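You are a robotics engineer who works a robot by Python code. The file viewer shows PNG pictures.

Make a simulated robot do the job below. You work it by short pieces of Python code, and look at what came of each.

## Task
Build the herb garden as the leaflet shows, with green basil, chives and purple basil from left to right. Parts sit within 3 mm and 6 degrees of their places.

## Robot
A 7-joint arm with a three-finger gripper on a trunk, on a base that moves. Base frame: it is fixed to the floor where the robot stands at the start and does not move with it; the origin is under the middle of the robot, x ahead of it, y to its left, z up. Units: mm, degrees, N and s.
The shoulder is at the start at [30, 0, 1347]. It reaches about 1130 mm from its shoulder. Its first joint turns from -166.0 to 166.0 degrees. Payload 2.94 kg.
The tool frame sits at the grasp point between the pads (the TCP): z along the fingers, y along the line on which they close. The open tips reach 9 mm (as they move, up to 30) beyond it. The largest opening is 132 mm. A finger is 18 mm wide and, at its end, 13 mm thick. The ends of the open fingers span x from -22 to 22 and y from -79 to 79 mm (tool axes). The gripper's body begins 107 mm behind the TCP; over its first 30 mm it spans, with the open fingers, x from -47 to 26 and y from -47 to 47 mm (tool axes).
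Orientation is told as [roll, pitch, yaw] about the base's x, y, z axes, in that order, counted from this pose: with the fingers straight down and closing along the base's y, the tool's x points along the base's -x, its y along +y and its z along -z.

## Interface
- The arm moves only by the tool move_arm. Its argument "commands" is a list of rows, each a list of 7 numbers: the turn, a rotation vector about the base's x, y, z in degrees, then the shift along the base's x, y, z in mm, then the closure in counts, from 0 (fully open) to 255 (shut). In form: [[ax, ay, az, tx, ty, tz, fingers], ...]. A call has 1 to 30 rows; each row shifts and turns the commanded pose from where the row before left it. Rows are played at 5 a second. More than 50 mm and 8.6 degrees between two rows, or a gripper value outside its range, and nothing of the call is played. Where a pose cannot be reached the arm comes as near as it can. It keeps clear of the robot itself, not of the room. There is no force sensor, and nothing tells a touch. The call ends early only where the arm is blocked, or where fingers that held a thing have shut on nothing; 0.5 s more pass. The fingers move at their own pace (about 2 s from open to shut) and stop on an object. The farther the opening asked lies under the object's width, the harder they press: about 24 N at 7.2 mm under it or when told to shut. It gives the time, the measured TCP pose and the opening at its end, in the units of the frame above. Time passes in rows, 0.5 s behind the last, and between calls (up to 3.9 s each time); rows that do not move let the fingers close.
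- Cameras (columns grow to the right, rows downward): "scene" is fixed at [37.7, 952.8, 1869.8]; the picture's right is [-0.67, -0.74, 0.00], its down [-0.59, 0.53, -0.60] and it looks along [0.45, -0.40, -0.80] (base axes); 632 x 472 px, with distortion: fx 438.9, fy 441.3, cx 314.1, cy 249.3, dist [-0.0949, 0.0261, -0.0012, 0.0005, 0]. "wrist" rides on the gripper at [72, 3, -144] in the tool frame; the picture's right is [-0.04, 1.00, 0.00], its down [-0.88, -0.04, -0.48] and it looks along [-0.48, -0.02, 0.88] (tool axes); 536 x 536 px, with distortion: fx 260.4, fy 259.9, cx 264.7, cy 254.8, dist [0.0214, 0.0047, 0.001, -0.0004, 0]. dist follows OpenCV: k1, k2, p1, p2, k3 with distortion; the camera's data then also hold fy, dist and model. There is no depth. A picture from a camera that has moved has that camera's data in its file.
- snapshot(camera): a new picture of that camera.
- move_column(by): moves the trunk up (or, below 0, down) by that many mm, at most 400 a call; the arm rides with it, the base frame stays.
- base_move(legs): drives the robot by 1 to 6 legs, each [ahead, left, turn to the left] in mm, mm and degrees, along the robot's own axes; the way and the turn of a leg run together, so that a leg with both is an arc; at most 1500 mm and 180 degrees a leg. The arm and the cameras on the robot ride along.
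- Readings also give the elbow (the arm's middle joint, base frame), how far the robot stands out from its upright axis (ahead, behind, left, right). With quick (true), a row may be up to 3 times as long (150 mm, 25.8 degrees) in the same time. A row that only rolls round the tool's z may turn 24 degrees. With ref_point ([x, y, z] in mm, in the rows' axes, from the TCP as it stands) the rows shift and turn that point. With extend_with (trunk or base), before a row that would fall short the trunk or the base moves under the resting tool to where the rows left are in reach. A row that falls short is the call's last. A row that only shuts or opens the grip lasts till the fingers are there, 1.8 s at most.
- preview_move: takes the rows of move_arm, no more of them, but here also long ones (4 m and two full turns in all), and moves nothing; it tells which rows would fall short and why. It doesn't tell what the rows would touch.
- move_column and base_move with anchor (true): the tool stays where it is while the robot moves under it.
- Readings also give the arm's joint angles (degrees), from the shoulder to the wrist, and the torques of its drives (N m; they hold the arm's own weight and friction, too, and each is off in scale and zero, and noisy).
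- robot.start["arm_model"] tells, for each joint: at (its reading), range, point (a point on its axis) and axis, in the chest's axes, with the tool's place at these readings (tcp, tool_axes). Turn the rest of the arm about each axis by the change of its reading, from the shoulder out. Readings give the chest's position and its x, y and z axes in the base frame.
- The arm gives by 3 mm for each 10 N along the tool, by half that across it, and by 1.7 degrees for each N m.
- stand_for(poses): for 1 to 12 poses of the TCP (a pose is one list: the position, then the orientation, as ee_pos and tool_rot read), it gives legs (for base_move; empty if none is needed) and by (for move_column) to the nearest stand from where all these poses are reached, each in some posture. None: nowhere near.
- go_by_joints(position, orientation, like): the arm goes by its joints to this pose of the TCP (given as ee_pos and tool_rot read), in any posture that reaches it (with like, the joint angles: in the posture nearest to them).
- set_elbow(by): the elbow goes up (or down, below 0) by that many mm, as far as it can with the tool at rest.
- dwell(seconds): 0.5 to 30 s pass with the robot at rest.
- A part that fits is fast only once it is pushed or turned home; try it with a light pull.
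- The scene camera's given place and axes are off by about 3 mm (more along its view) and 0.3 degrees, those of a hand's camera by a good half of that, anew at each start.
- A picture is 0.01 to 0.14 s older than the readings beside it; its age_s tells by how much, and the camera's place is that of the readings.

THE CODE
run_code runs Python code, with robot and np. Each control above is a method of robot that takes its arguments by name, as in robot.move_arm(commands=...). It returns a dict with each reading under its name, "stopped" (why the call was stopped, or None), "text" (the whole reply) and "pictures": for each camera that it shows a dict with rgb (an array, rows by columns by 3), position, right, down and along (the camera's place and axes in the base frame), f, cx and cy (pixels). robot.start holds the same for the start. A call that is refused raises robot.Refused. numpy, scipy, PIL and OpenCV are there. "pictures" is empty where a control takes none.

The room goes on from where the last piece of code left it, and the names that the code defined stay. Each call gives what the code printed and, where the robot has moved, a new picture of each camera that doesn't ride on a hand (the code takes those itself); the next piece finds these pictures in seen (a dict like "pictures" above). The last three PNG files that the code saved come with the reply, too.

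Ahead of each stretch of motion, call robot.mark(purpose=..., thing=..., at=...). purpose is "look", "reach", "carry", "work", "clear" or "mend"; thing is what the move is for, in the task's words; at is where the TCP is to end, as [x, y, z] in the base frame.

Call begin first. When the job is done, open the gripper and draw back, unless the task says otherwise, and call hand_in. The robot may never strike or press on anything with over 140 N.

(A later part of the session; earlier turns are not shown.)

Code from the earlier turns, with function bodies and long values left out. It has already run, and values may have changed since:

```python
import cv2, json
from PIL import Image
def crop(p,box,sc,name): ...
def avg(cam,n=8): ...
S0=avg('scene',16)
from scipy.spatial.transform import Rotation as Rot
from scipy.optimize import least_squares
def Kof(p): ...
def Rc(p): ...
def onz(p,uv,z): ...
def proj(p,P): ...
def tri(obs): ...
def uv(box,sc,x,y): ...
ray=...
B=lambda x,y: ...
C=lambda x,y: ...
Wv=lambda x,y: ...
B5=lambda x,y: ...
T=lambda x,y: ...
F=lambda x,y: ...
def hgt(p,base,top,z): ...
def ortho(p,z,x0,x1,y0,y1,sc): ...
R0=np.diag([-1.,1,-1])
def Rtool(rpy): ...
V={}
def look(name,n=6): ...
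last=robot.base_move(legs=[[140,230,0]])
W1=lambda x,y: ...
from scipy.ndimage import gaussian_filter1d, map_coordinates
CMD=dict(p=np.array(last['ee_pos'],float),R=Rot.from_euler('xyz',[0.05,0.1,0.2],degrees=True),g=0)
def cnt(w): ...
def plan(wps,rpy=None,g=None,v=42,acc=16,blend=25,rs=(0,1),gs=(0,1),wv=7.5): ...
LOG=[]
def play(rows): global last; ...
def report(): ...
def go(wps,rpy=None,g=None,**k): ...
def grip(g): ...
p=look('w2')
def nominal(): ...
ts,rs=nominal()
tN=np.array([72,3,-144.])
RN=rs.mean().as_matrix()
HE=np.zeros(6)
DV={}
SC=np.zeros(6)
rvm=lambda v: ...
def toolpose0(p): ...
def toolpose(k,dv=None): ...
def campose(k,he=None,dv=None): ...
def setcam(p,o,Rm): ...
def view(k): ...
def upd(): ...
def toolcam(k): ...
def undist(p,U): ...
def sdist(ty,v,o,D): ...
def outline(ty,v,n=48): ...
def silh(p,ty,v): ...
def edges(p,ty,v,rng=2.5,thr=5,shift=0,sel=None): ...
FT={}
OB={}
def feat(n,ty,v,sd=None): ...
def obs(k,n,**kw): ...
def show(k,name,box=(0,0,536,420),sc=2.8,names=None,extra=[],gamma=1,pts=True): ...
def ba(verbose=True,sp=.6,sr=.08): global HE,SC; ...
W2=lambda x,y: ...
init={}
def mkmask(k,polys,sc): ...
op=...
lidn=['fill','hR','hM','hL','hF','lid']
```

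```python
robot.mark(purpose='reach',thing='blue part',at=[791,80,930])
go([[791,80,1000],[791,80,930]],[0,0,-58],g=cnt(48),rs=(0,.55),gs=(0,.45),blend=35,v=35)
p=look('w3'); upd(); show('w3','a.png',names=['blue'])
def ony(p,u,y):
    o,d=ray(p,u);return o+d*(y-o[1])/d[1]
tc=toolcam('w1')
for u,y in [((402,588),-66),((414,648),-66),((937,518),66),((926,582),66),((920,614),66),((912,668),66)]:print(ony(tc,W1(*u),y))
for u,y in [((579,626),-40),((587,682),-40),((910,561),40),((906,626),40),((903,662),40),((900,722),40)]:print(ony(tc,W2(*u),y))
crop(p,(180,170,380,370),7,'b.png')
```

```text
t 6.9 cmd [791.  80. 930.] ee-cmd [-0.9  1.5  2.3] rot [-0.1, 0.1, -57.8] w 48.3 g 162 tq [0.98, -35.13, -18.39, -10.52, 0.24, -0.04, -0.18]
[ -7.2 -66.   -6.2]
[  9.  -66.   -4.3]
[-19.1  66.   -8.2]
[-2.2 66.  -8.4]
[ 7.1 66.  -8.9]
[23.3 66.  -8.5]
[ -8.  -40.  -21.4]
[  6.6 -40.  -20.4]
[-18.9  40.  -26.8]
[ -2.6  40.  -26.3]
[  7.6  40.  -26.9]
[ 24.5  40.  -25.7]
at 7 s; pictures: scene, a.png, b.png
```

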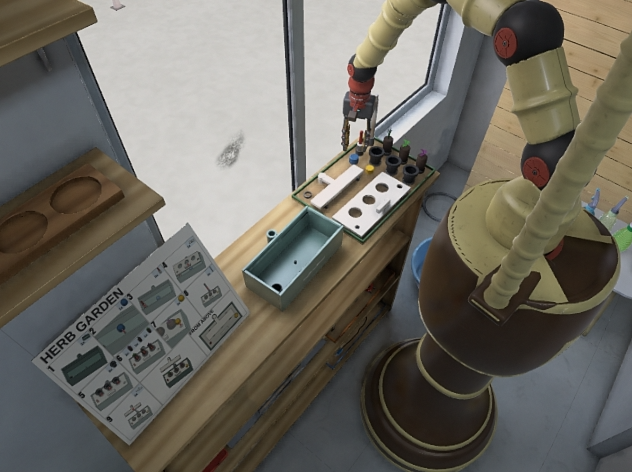

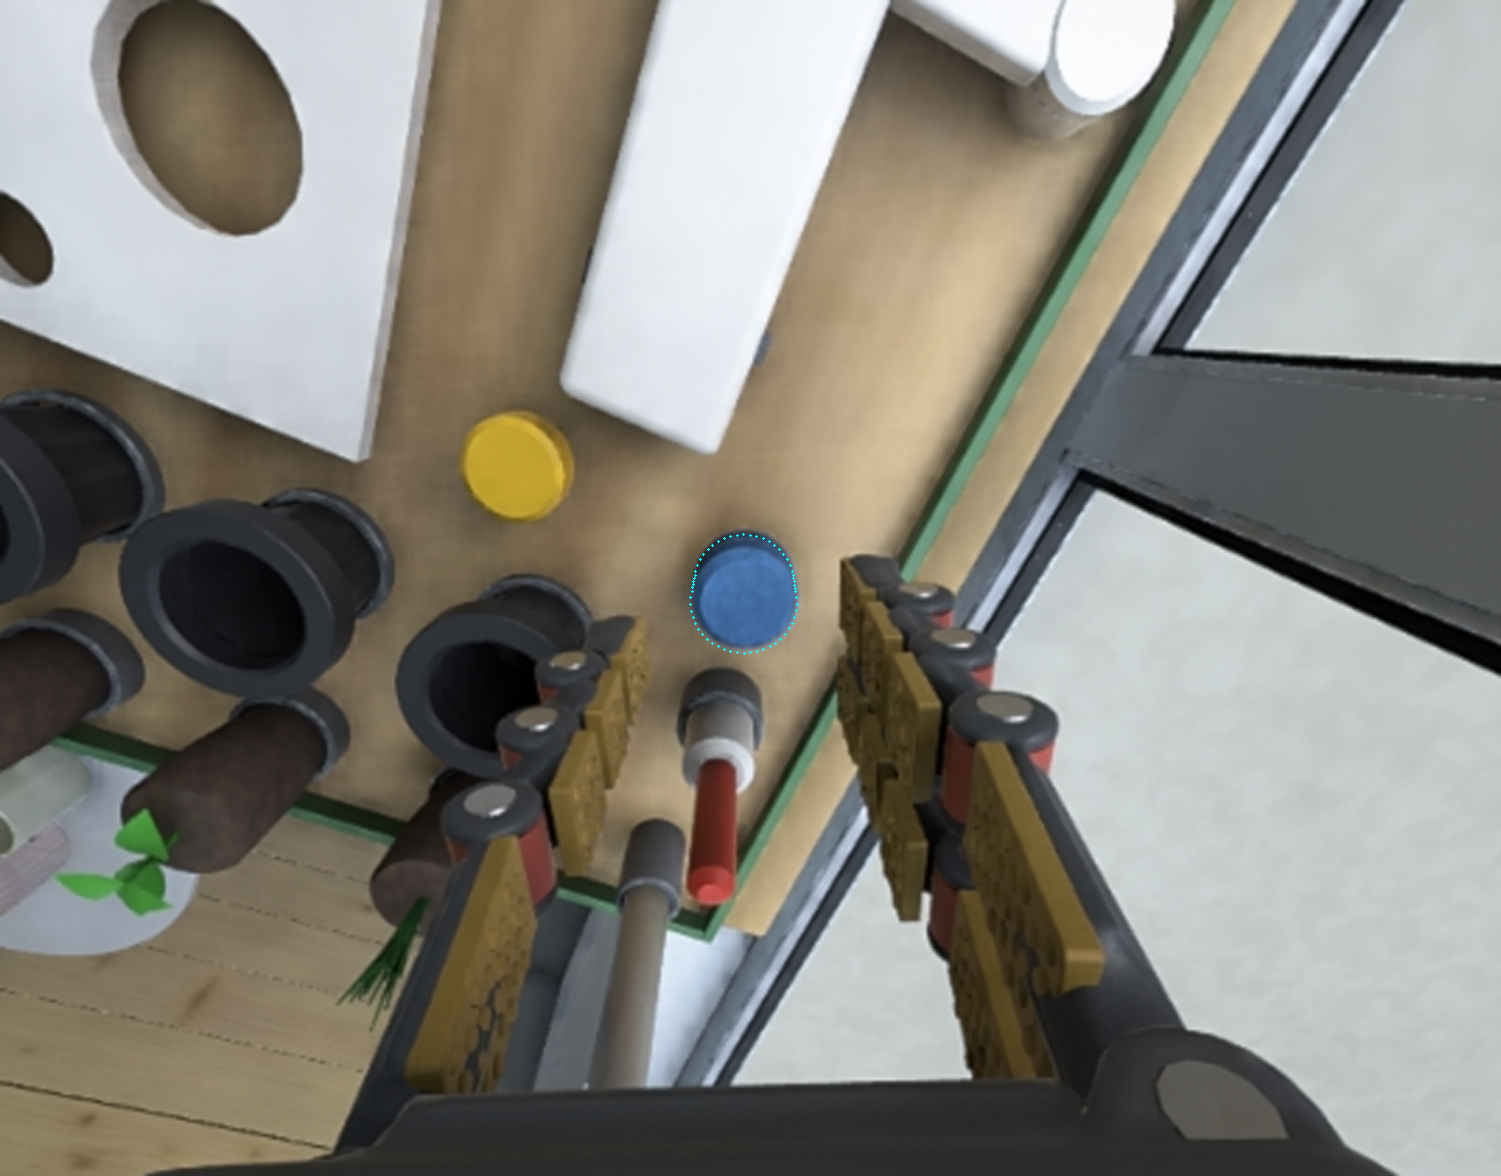

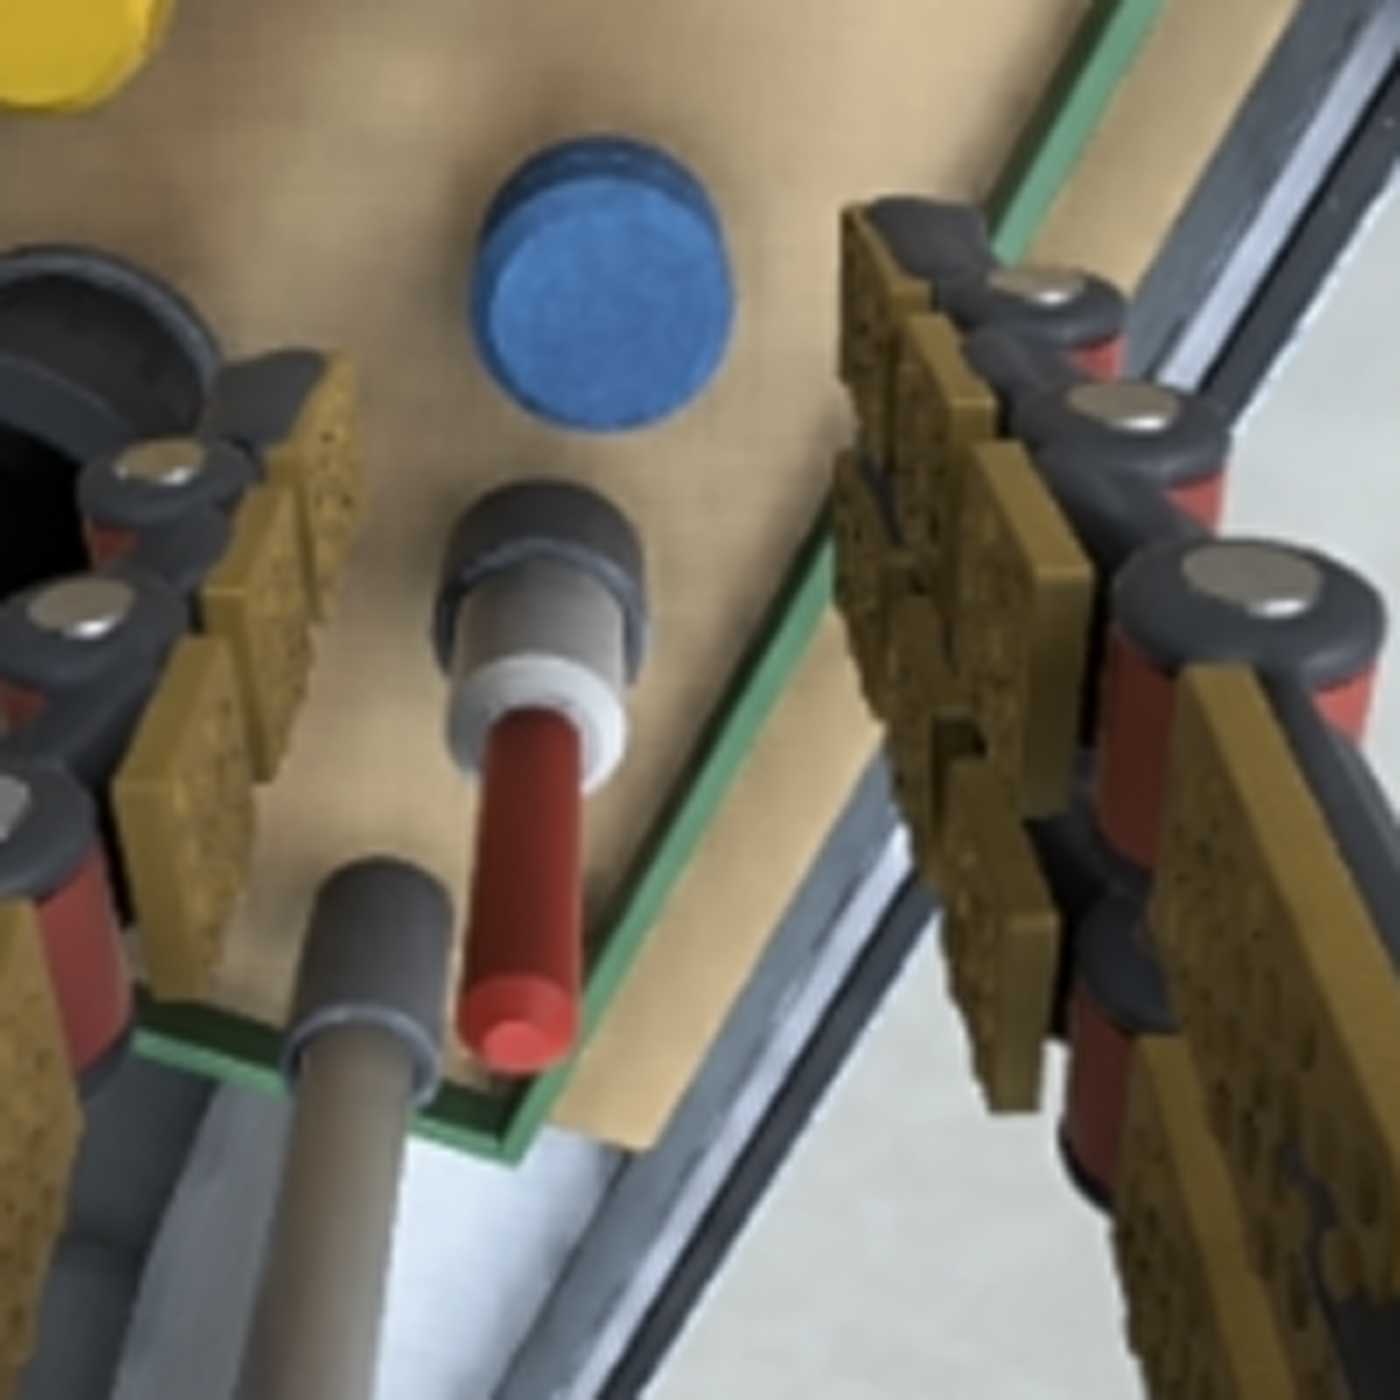

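```python
Z7=lambda x,y:uv((180,170),7,x,y)
FP=[(0,0,-1,-66.1,W1(402,588)),(0,0,1,-66.1,W1(414,648)),(0,-1,-1,66.1,W1(937,518)),(0,-1,1,66.1,W1(926,582)),(0,1,-1,66.1,W1(920,614)),(0,1,1,66.1,W1(912,668)),
(1,0,-1,-39.9,W2(579,626)),(1,0,1,-39.9,W2(587,682)),(1,-1,-1,39.9,W2(910,561)),(1,-1,1,39.9,W2(906,626)),(1,1,-1,39.9,W2(903,662)),(1,1,1,39.9,W2(900,722)),
(2,0,-1,-24.15,Z7(350,356)),(2,-1,-1,24.15,Z7(841,209)),(2,-1,1,24.15,Z7(840,380)),(2,1,-1,24.15,Z7(836,458))]
def fres(x):
    he=x[:6];c=setcam(dict(V['w1']),R0@(tN+he[:3]),R0@rvm(he[3:])@RN)
    P=[[a*x[9]+b*x[10],y+np.sign(y)*x[11],-x[6+i]] for i,a,b,y,u in FP]
    return np.r_[((proj(c,P)-np.array([f[4] for f in FP]))/.7).ravel(),he/[2,2,2.5,.15,.15,.17],(x[6]-8.7)/.5,(x[9]-13)/.4,x[11]/.4]
r=least_squares(fres,[0]*6+[9,24,29,13,8.3,0]);print(np.round(r.x,2).tolist(),r.fun*.7)
mkmask('w3',[[(645,612),(652,690),(595,870),(540,910),(480,1100),(340,1140),(440,800),(530,660),(595,615)],[(838,555),(900,555),(1060,710),(1190,1030),(970,1100),(832,730)]],2.8)
for n in['fill','hR','hM','hL','hF']:
    v=FT[n]['v0'];v[3]=0;v[2]=867;feat(n,'hole',v,[50,50,3,1e-3,5])
    if n!='hL' and n!='hF': pass
for n in['pot1','pot2','pot3']: v=FT[n]['v'];v[3]=9;v[2]=897;feat(n,'cyl',v,[50,50,50,2,5])
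feat('yel','cyl',[719,81,868,8,13.5],[50,50,50,2,5])
ba(False)
for it in range(3):
    for k in('w1','w2','w3'):
        for n in FT:
            if n in('fbody','frod'):continue
            obs(k,n,shift=2 if it==0 and k=='w3' else 0,rng=2 if it==0 else 1.5)
    ba(it==2)
show('w3','a.png',gamma=.7)
```

```text
[1.13, -0.22, 1.36, 0.03, 0.01, -0.08, 8.65, 25.97, 28.93, 12.97, 8.37, 0.24] [-0.8  0.   0.4 -0.9 -0.  -0.4  0.1 -0.3  0.3  0.  -0.1  0.5  0.  -0.   0.6  1.7 -0.2  0.  -0.4  0.5 -0.2 -0.2 -0.5 -1.   0.2  0.4  0.3  0.3 -0.1 -0.8  0.2
  0.   0.4 -0.1  0.4  0.1  0.1 -0.3 -0.1 -0.   0.4]
HE [0.27, 0.7, -0.68, 0.11, -0.02, -0.01] [1.34, 1.17, 1.62, 0.1, 0.12, 0.17]
w0 [-0.52, -0.61, -0.16, 0.07, 0.08, -0.03]
w1 [0.22, 0.02, -0.45, 0.02, 0.01, -0.06]
w2 [-0.4, 0.2, 0.02, -0.03, -0.01, 0.06]
w3 [0.24, -0.16, 0.48, -0.01, 0.02, 0.01]
blue [791.75, 80.78, 867.26, 19.38, 15.95] se [1.1 1.1 1.6] {'w1': 0.1, 'w2': 0.1, 'w3': 0.1}
fill [596.51, 71.18, 866.4, 0.0, 9.43] se [1.2 1.3 1.5] {'w1': 0.1, 'w2': 0.15, 'w3': 0.11}
hF [570.2, 292.9, 867.02, 0.0, 7.09] se [1.7 3.  3. ] {'w1': 0.09}
hL [614.74, 255.96, 867.08, -0.0, 20.95] se [1.6 2.6 3. ] {'w1': 0.1}
hM [622.89, 186.88, 866.9, 0.0, 21.06] se [1.4 1.5 1.5] {'w1': 0.1, 'w2': 0.11, 'w0': 0.14}
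hR [631.27, 117.53, 866.63, -0.0, 21.12] se [1.2 1.3 1.5] {'w1': 0.15, 'w2': 0.2, 'w3': 0.2}
lid [609.01, 185.08, 867.36, 1.15, 56.04, 130.57, 6.78] se [1.4 1.6 1.5] {'w1': 0.1, 'w2': 0.1, 'w0': 0.21, 'w3': 0.1}
pot1 [740.48, 29.25, 897.18, 1.48, 25.6] se [1.  1.  1.5] {'w1': 0.18, 'w2': 0.18, 'w3': 0.09}
pot2 [672.67, 20.78, 896.05, 10.86, 25.97] se [1.1 1.1 1.5] {'w1': 0.1, 'w2': 0.1, 'w3': 0.11}
pot3 [605.04, 12.64, 896.02, 10.87, 25.94] se [1.2 1.1 1.5] {'w1': 0.2, 'w2': 0.11, 'w3': 0.1}
yel [718.52, 82.41, 871.6, 5.91, 12.44] se [1.1 1.2 1.6] {'w1': 0.23, 'w2': 0.27, 'w3': 0.11}
at 7 s; pictures: a.png
```

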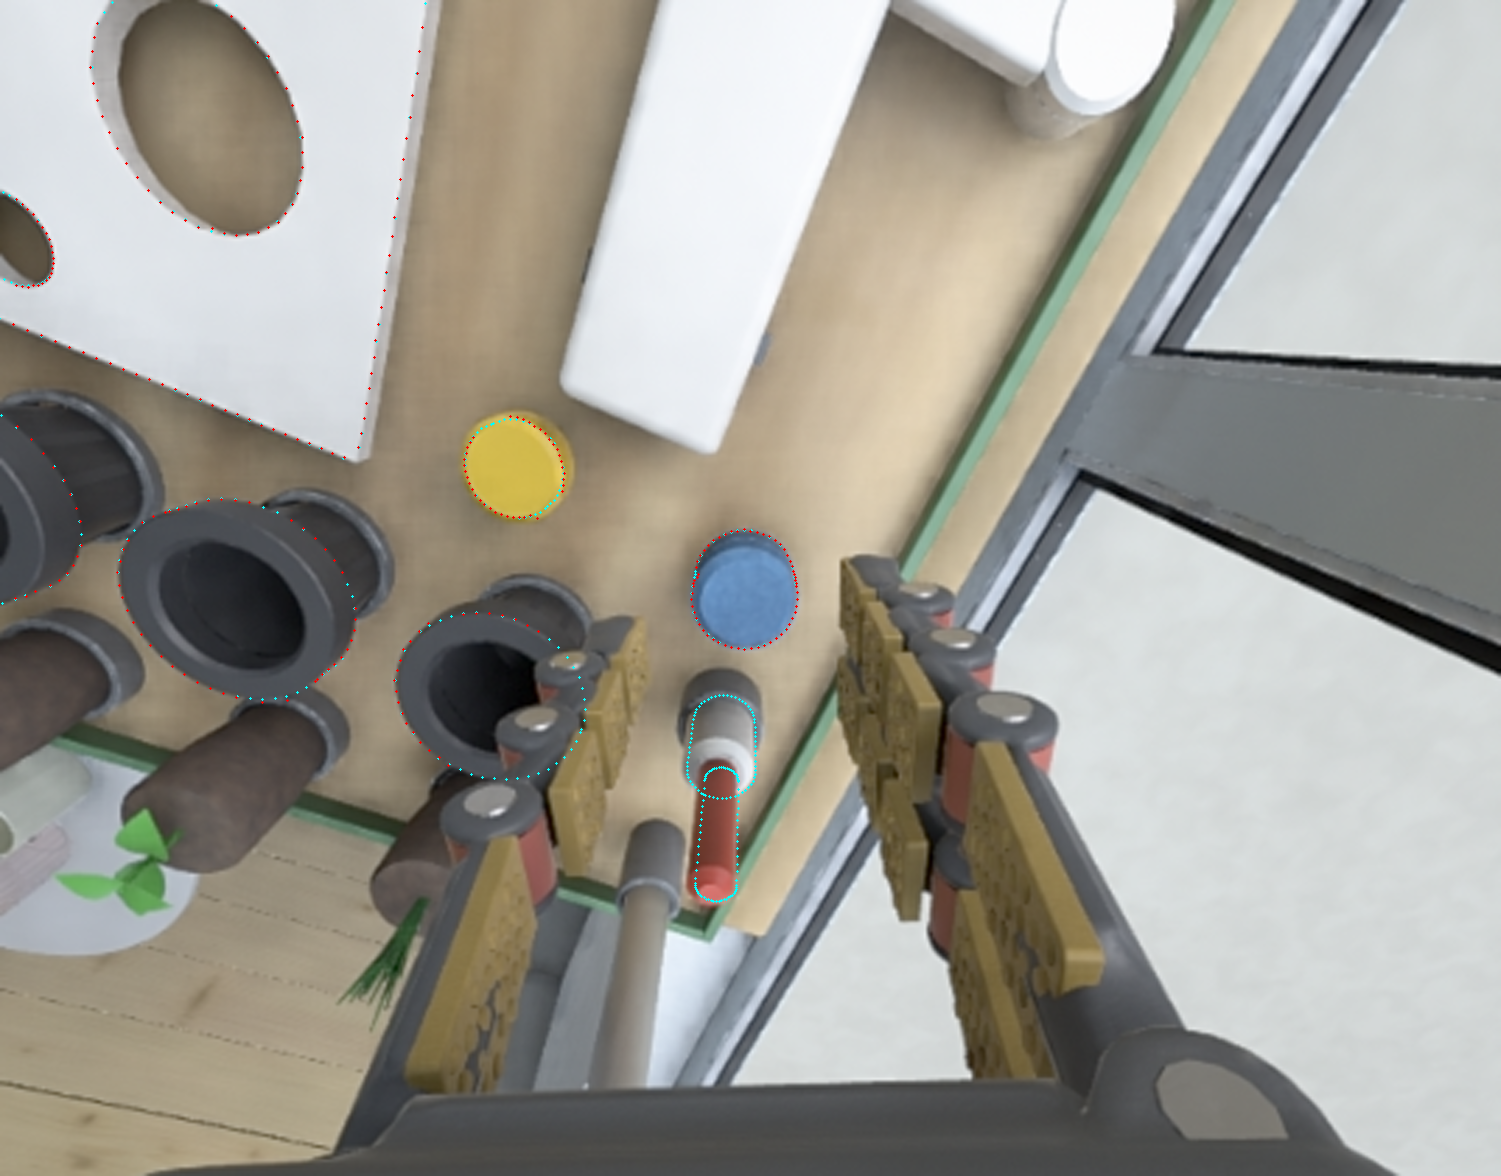

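```python
def fres2(x): return np.delete(fres(x),np.arange(2*len(FP),2*len(FP)+6))
xf=r.x.copy();r0=fres2(xf);Jf=np.array([(fres2(xf+e*1e-3)-r0)/1e-3 for e in np.eye(12)]).T
Pn=np.eye(len(r0))-Jf[:,6:]@np.linalg.pinv(Jf[:,6:]);EH=(Pn@r0,Pn@Jf[:,:6],xf[:6].copy())
def extra_he(he): return (EH[0]+EH[1]@(he-EH[2]))*.8
feat('pot1','cyl',[740.3,29.1,896,10.8,26]);feat('yel','cyl',[719,82,868,9,14.3],[50,50,50,2,5])
for k in('w1','w2','w3'):
    for n in('pot1','yel'):obs(k,n,rng=1)
ba()
def here(k):
    t,Rm=toolpose(k);return t,Rot.from_matrix(Rm@R0).as_euler('xyz',degrees=True)
off=here('w3')[0]-CMD['p'];print('off',off,here('w3'))
tg=np.r_[FT['blue']['v'][:2],FT['blue']['v'][2]-14.5+29.5];print(tg)
robot.mark(purpose='reach',thing='blue part',at=tg.tolist())
go([tg-off],v=20,acc=10)
grip(cnt(20))
p=look('w4'); upd(); show('w4','a.png',names=['blue']);show('w4','b.png',(180,170,380,370),7,names=['blue'])
```

```text
HE [1.14, -0.15, 0.87, 0.06, 0.02, -0.11] [0.56, 0.36, 0.96, 0.09, 0.11, 0.12]
w0 [-0.21, -0.55, -0.13, 0.06, 0.06, -0.03]
w1 [0.32, 0.25, -0.4, 0.04, 0.01, -0.05]
w2 [-0.35, 0.3, 0.21, -0.02, -0.0, 0.07]
w3 [0.05, -0.49, 0.44, -0.02, 0.03, -0.01]
blue [790.52, 81.12, 865.81, 19.44, 15.93] se [0.6 0.5 1.2] {'w1': 0.09, 'w2': 0.11, 'w3': 0.1}
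fill [595.31, 71.16, 864.69, 0.0, 9.44] se [0.6 0.6 1. ] {'w1': 0.1, 'w2': 0.16, 'w3': 0.11}
hF [568.52, 291.99, 867.01, -0.0, 7.07] se [0.9 2.5 3. ] {'w1': 0.08}
hL [612.99, 255.17, 867.08, -0.0, 20.9] se [0.9 2.2 3. ] {'w1': 0.1}
hM [621.49, 187.04, 865.35, 0.0, 21.08] se [0.7 0.7 1.1] {'w1': 0.13, 'w2': 0.12, 'w0': 0.14}
hR [630.02, 117.6, 865.0, -0.0, 21.13] se [0.6 0.6 1. ] {'w1': 0.14, 'w2': 0.18, 'w3': 0.17}
lid [607.61, 185.28, 865.74, 1.1, 56.08, 130.75, 6.87] se [0.7 0.8 1.1] {'w1': 0.11, 'w2': 0.09, 'w0': 0.19, 'w3': 0.09}
pot1 [739.36, 29.18, 894.64, 11.46, 25.92] se [0.5 0.5 1. ] {'w1': 0.11, 'w2': 0.13, 'w3': 0.11}
pot2 [671.6, 20.88, 894.32, 10.73, 25.99] se [0.5 0.5 1. ] {'w1': 0.12, 'w2': 0.11, 'w3': 0.14}
pot3 [603.95, 12.6, 894.35, 10.93, 25.95] se [0.6 0.5 1.1] {'w1': 0.21, 'w2': 0.12, 'w3': 0.11}
yel [717.19, 82.13, 865.86, 11.55, 13.79] se [0.6 0.5 1.1] {'w1': 0.19, 'w2': 0.13, 'w3': 0.15}
off [-0.8  1.5  1.9] (array([790.2,  81.5, 931.9]), array([ -0.2,   0.1, -57.9]))
[790.5  81.1 880.8]
t 8.0 cmd [791.4  79.6 879. ] ee-cmd [1.  2.8 6. ] rot [0.0, 0.0, -57.8] w 48.3 g 162 tq [3.86, -32.13, -16.92, -10.14, 0.25, -0.49, -0.15]
t 9.2 cmd [791.4  79.6 879. ] ee-cmd [0.5 0.8 2.4] rot [0.0, 0.1, -57.8] w 31.1 g 216 tq [2.09, -36.77, -18.76, -8.8, 0.35, -0.1, -0.3]
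at 9 s; pictures: scene, a.png, b.png
```

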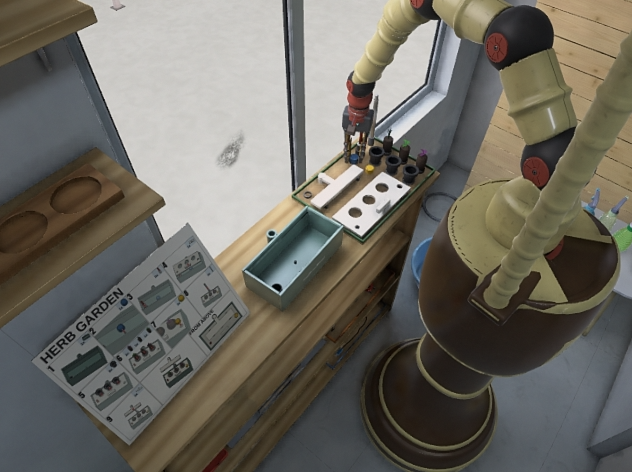

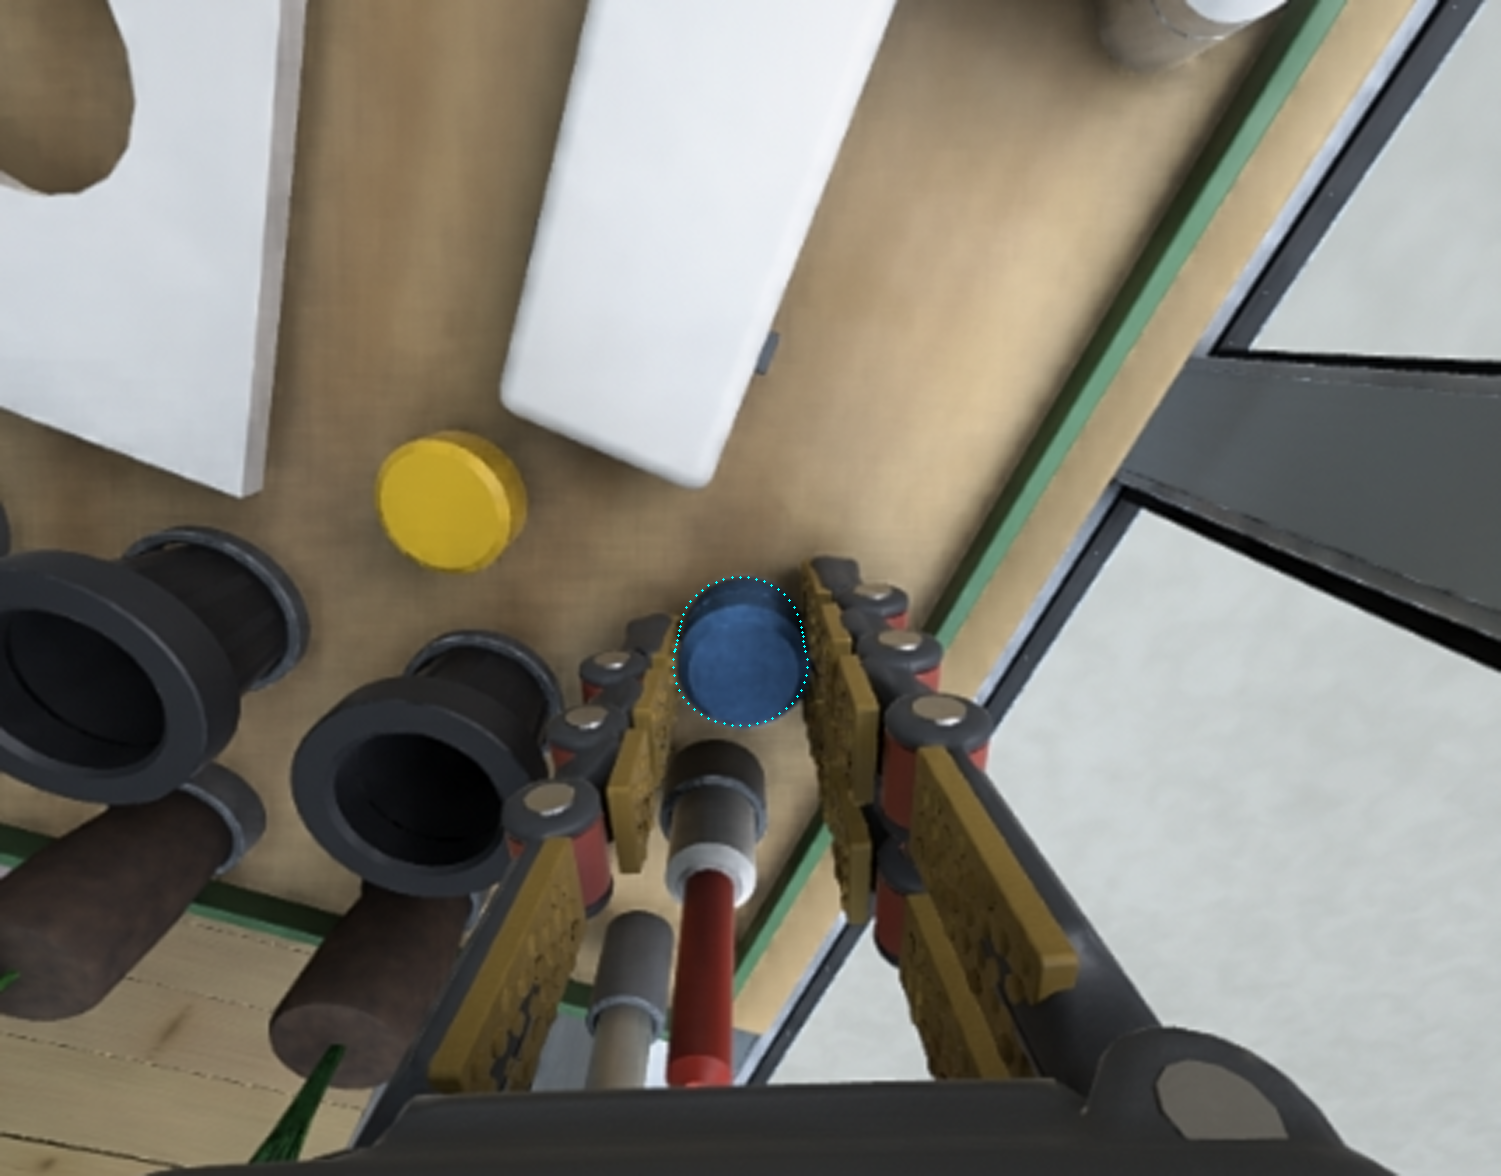

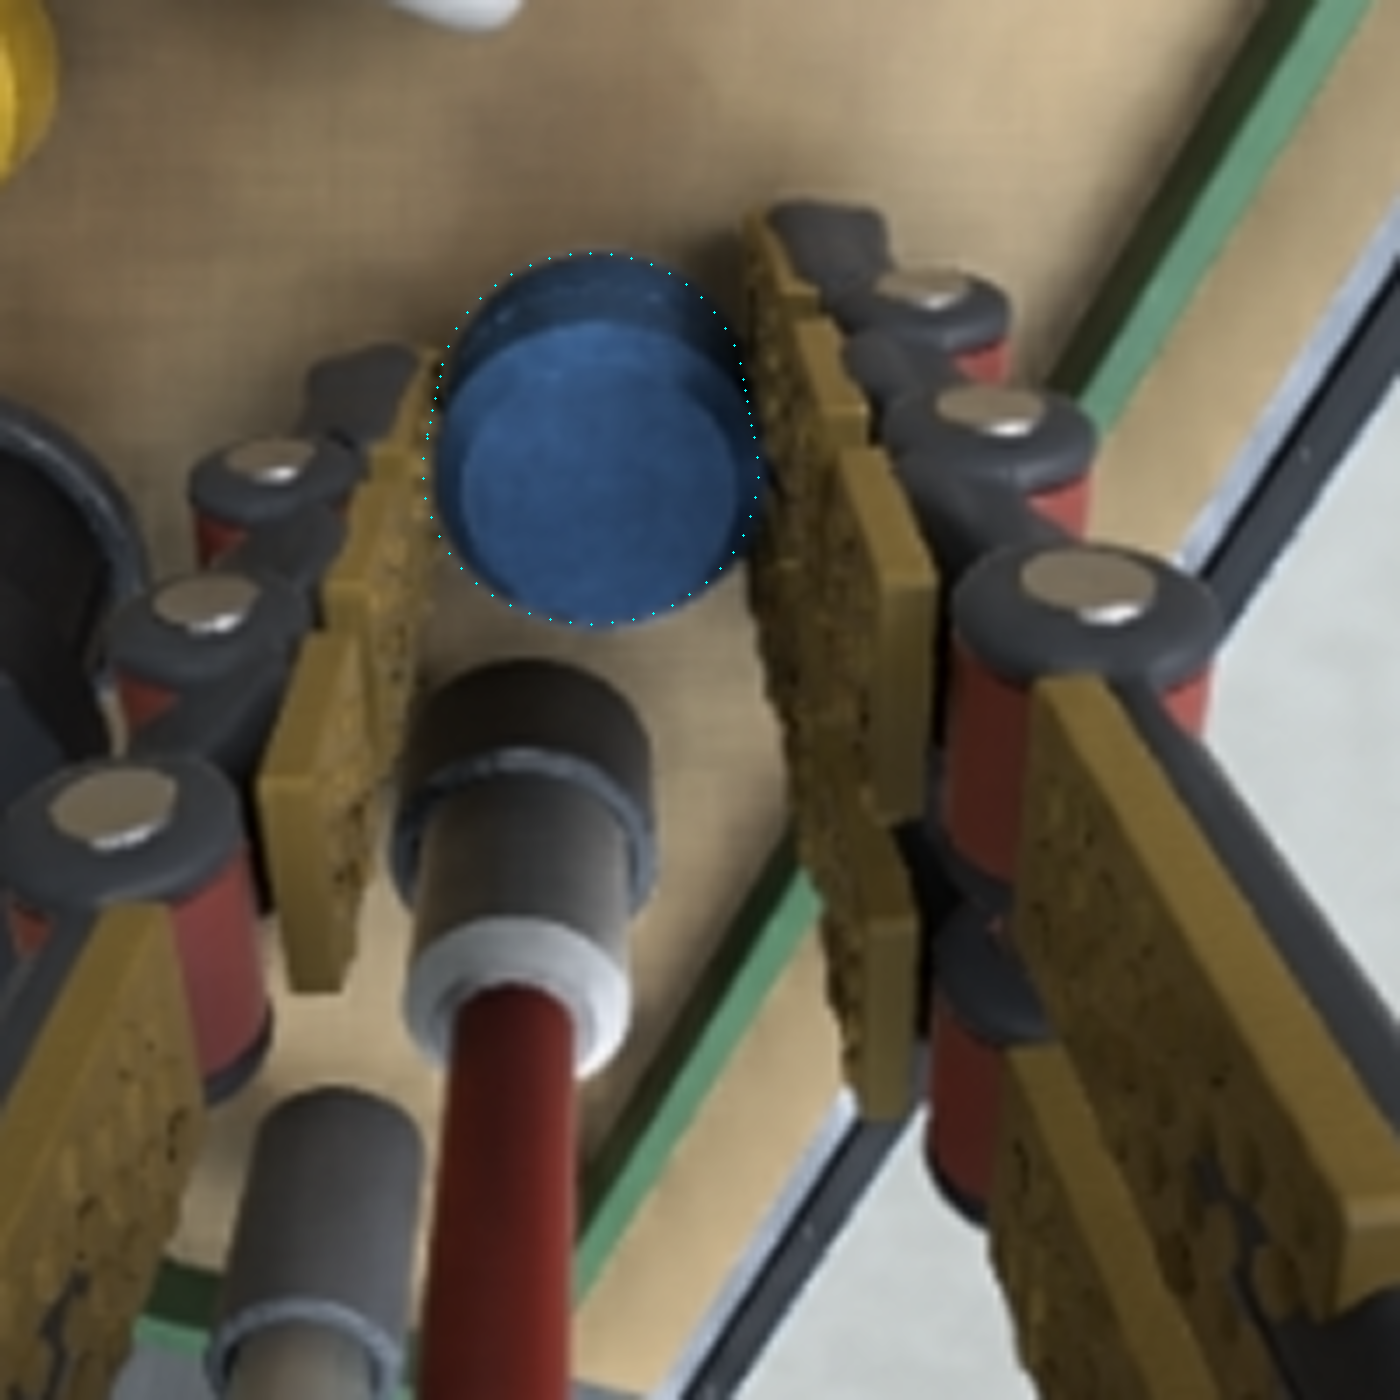

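```python
s=robot.snapshot(camera='wrist');print(s['text'],s['taken'],s['pictures']['wrist']['position'],V['w4']['given']['position'],np.abs(s['pictures']['wrist']['rgb']-V['w4']['rgbf']).mean())
from scipy.spatial import ConvexHull
def tipd(w): return 29.6-60+np.sqrt(60**2-(w/2-20)**2)
def automask(k,held=None):
    p=V[k];c=toolcam(k);w=p['w'];d=tipd(w);m=np.zeros((536,536),np.uint8);m[366:]=1
    def fill(P):
        U=proj(c,P);cv2.fillConvexPoly(m,np.int32(U[ConvexHull(U).vertices].round()),1)
    for sg,hx in((-1,10),(1,23)):
        fill([[x,sg*y,z] for x in(-hx,hx) for y,z in((w/2,-d),(w/2+14,-d),(w/2,-d+66),(w/2+22,-d+66))])
        fill([[x,sg*y,z] for x in(-hx,hx) for y,z in((w/2-2,-d+62),(w/2+24,-d+62),(w/2+24,-d+80),(18,90),(44,90))])
    if held is not None: fill(held)
    p['mask']=cv2.dilate(m,np.ones((7,7),np.uint8))>0
def cylpts(r,z0,z1,x=0,y=0): return [[x+r*np.cos(a),y+r*np.sin(a),z] for a in np.arange(0,6.28,.3) for z in(z0,z1)]
automask('w4',cylpts(17,-36,-14))
for it in range(2):
    for n in['yel','pot1','pot2','lid','hR']:obs('w4',n,shift=1.5 if it==0 else 0,rng=1.3)
    ba(False)
# scene camera from hand-picked points first
sp=[(B(240,688),'blue'),(B(399,798),'yel'),(B(468,632),'pot1'),(B(637,722),'pot2'),(B(812,818),'pot3'),(C(1031,326),'fill'),(C(755,447),'hM'),(C(872,338),'hR'),(C(632,561),'hL'),(C(651,692),'hF')]
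def f(d):
    c=setcam(dict(S0),*campose('S',dv=d));return np.r_[(proj(c,[FT[n]['v'][:3] for u,n in sp])-[u for u,n in sp]).ravel()/.4,d/[4,4,4,.3,.3,.3]]
r=least_squares(f,np.zeros(6));SC=r.x;print(r.x.round(2).tolist(),r.fun*.4);upd()
for n in lidn+['blue','pot1','pot2','pot3']:obs('S',n,rng=1)
ba()
for n,q in dict(FL=(455,958),BL=(70,700),BR=(720,58),FR=(1087,260),sock=(368,333)).items(): print(n,onz(S0,T(*q),925))
print('tank FL',hgt(S0,T(472,1112),T(455,958),843))
print('peg',onz(S0,T(603,625),851),'well',onz(S0,T(420,880),851))
print(here('w4'))
```

```text
taken  [ 755.6  144.4 1023.9] [ 755.6  144.4 1023.9] 8.252794
[0.36, -5.86, -2.58, 0.12, 0.33, -0.25] [ 0.2  0.1 -0.1  0.4 -0.1 -0.1 -0.2  0.1 -0.3  0.1  0.1  0.4 -0.   0.   0.   0.1  0.4 -0.6  0.2 -0.5  0.  -0.6 -0.3  0.2  0.4 -0.3]
HE [1.25, -0.26, 0.17, 0.03, 0.07, -0.11] [0.5, 0.32, 0.84, 0.08, 0.09, 0.1]
S [-0.67, -2.62, -1.64, 0.11, 0.24, -0.37]
w0 [-0.22, -0.66, -0.19, 0.04, 0.06, -0.04]
w1 [0.42, 0.17, -0.23, 0.04, -0.0, -0.05]
w2 [-0.18, 0.33, 0.2, -0.02, -0.01, 0.06]
w3 [0.28, -0.34, 0.34, -0.01, 0.01, -0.01]
w4 [-0.49, -0.03, 0.15, 0.01, 0.02, 0.01]
blue [790.75, 81.35, 865.82, 19.8, 15.95] se [0.5 0.5 1. ] {'w1': 0.09, 'w2': 0.11, 'w3': 0.1, 'S': 0.13}
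fill [595.16, 71.38, 864.78, 0.0, 9.43] se [0.5 0.5 0.9] {'w1': 0.12, 'w2': 0.17, 'w3': 0.1, 'S': 0.27}
hF [568.32, 294.33, 864.83, 0.0, 7.06] se [0.7 0.8 0.9] {'w1': 0.06, 'S': 0.21}
hL [613.12, 257.12, 865.01, -0.0, 21.0] se [0.6 0.7 0.9] {'w1': 0.12, 'S': 0.13}
hM [621.34, 187.45, 865.43, 0.0, 21.09] se [0.6 0.6 0.9] {'w1': 0.11, 'w2': 0.17, 'w0': 0.15, 'S': 0.26}
hR [629.86, 117.84, 864.96, -0.0, 21.18] se [0.5 0.5 0.9] {'w1': 0.15, 'w2': 0.19, 'w3': 0.11, 'w4': 0.25, 'S': 0.13}
lid [607.39, 185.85, 865.54, 0.63, 56.25, 131.16, 6.88] se [0.6 0.6 0.9] {'w1': 0.13, 'w2': 0.1, 'w0': 0.18, 'w3': 0.06, 'w4': 0.1, 'S': 0.14}
pot1 [739.44, 29.28, 894.74, 11.07, 25.94] se [0.4 0.4 0.9] {'w1': 0.13, 'w2': 0.11, 'w3': 0.07, 'w4': 0.1, 'S': 0.16}
pot2 [671.6, 20.98, 894.53, 10.92, 25.99] se [0.5 0.4 0.9] {'w1': 0.16, 'w2': 0.13, 'w3': 0.12, 'w4': 0.09, 'S': 0.17}
pot3 [603.78, 12.67, 894.47, 11.04, 25.98] se [0.5 0.5 0.9] {'w1': 0.24, 'w2': 0.15, 'w3': 0.11, 'S': 0.12}
yel [717.14, 82.37, 865.95, 11.78, 13.85] se [0.5 0.4 0.9] {'w1': 0.18, 'w2': 0.14, 'w3': 0.15, 'w4': 0.29}
FL [510.1 633.5 925. ]
BL [637.  658.6 925. ]
BR [690.7 384.3 925. ]
FR [565.  358.7 925. ]
sock [679.8 524.2 925. ]
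tank FL (array([511.9, 632.8, 843. ]), array([511.7, 632.4, 921.8]))
peg [603. 508. 851.] well [572.5 600.1 851. ]
(array([791. ,  81. , 880.8]), array([ -0.1,   0.1, -57.8]))
at 9 s; pictures: none, as the robot has not moved
```

```python
def go(wps,rpy=None,g=None,settle=0,then=None,**k):
    rows,p1,R1,g1=plan(wps,rpy,g,**k); rows+=[[0,0,0,0,0,0,g1]]*settle
    if then is not None: g1=round(then);rows.append([0,0,0,0,0,0,g1])
    play(rows); CMD.update(p=p1,R=R1,g=g1); report()
robot.mark(purpose='carry',thing='blue part',at=[645,420,995])
go([[788,84,995],[645,420,995]],[0,0,-15],rs=(.25,1),blend=45,settle=1)
p=look('w5'); upd(); automask('w5',cylpts(17,-36,-14)); show('w5','a.png',names=lidn)
```

```text
t 12.8 cmd [645. 420. 995.] ee-cmd [-1.3  2.4  0.2] rot [-0.2, 0.1, -15.2] w 31.1 g 216 tq [1.21, -28.61, -17.08, -8.95, 0.22, -0.09, -0.08]
at 13 s; pictures: scene, a.png
```

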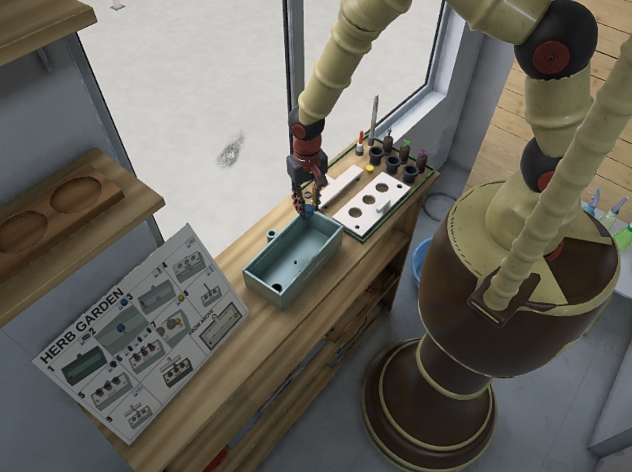

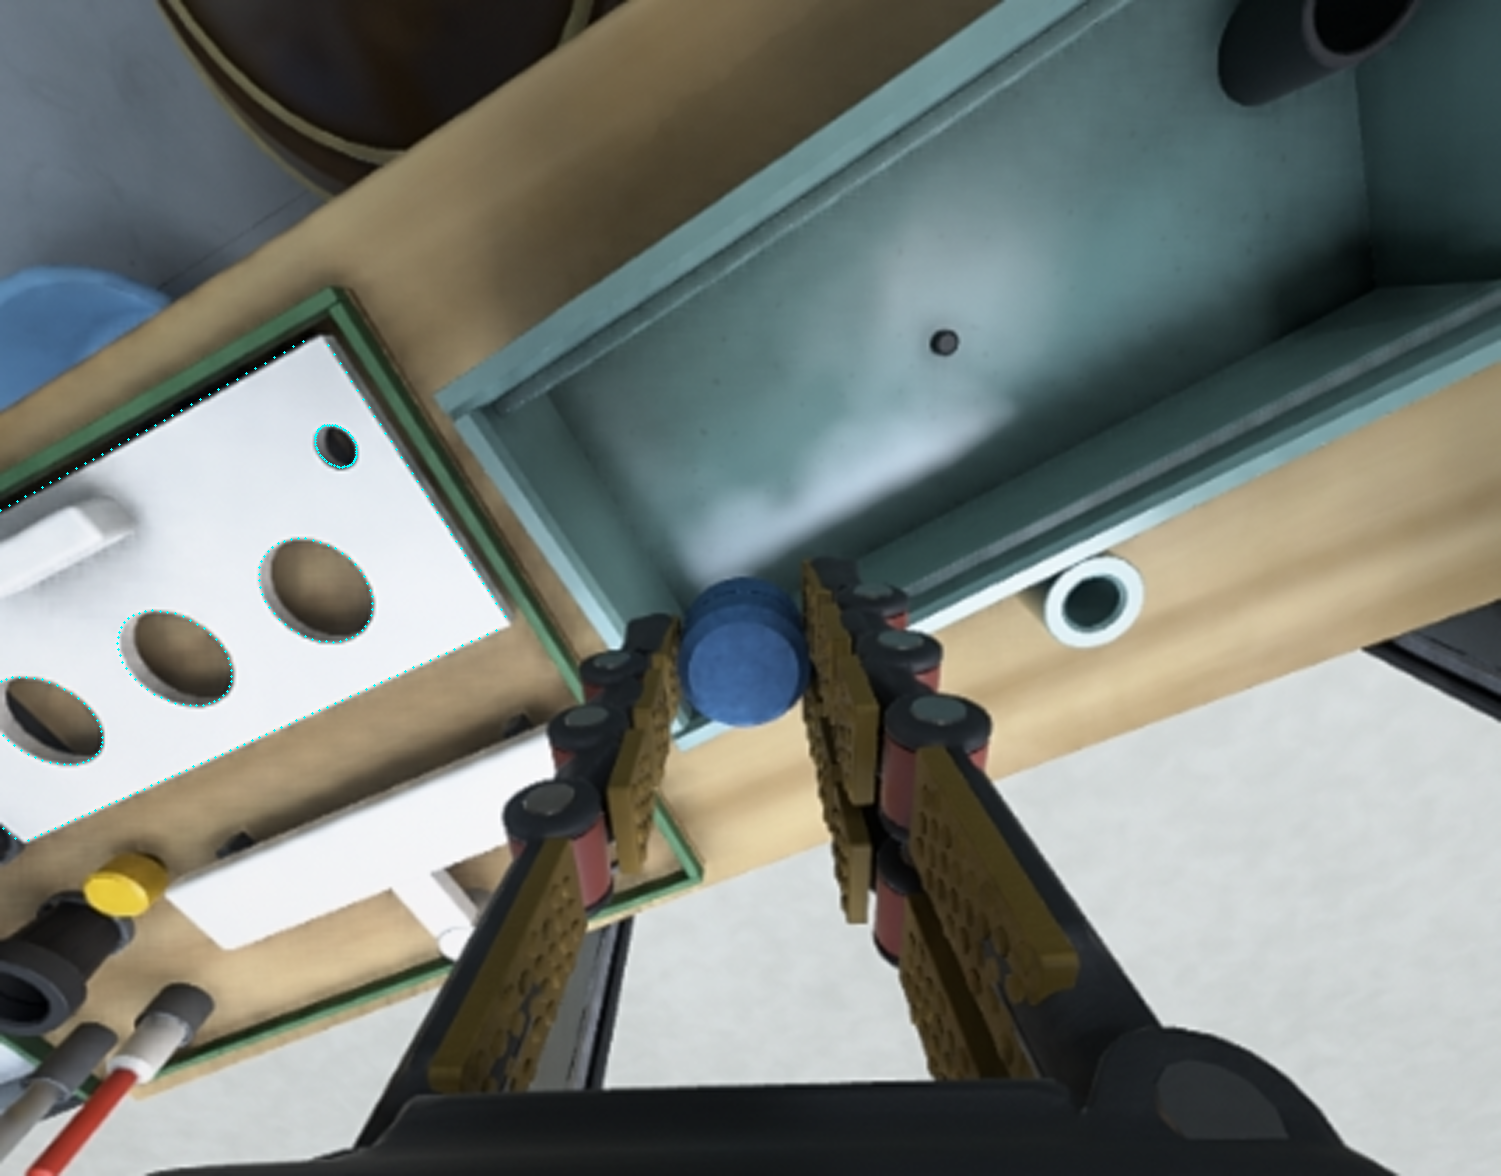

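```python
def addview(k,names,shift=1.5,verbose=()):
    for it in range(2):
        for n in names:obs(k,n,shift=shift if it==0 else 0,rng=1.5 if it==0 else 1.2)
        ba(False if it==0 else [k,*verbose])
addview('w5',lidn+['yel'])
pg=tri([(S0,T(603,622)),(V['w5'],W2(945,343))]);sk=tri([(S0,T(368,333)),(V['w5'],W2(1094,601))]);wl=tri([(S0,T(422,875)),(V['w5'],W2(1362,8))]);print(pg,sk,wl)
print(tri([(S0,T(1087,260)),(V['w5'],W2(435,396))]),tri([(S0,T(720,58)),(V['w5'],W2(682,752))]))
robot.mark(purpose='carry',thing='blue part',at=[pg[0][0]+12,pg[0][1],935])
go([[pg[0][0]+14,pg[0][1]-10,980],[pg[0][0]+12,pg[0][1],935]],[0,0,11.3],rs=(0,.8),blend=40,settle=1,v=30)
p=look('w6'); upd(); automask('w6',cylpts(17,-36,-14)); show('w6','a.png',names=lidn)
```

```text
HE [1.21, -0.16, 0.21, 0.04, 0.07, -0.08] [0.48, 0.27, 0.8, 0.06, 0.08, 0.08]
w5 [-0.18, 0.1, 0.36, -0.01, 0.02, -0.0]
(array([601.8, 508.7, 854.9]), array([0.1, 0.1])) (array([679.3, 524.1, 925.3]), array([0.5, 0.5])) (array([556.5, 611.4, 886.8]), array([1.7, 1.7]))
(array([565.8, 358.7, 924. ]), array([0.6, 0.6])) (array([690.7, 385. , 926.2]), array([0.6, 0.6]))
t 14.7 cmd [613.8 508.7 935. ] ee-cmd [-0.6  2.5  2.1] rot [-0.1, 0.0, 11.0] w 31.1 g 216 tq [1.24, -30.32, -16.86, -8.15, 0.39, -0.01, -0.16]
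at 15 s; pictures: scene, a.png
```

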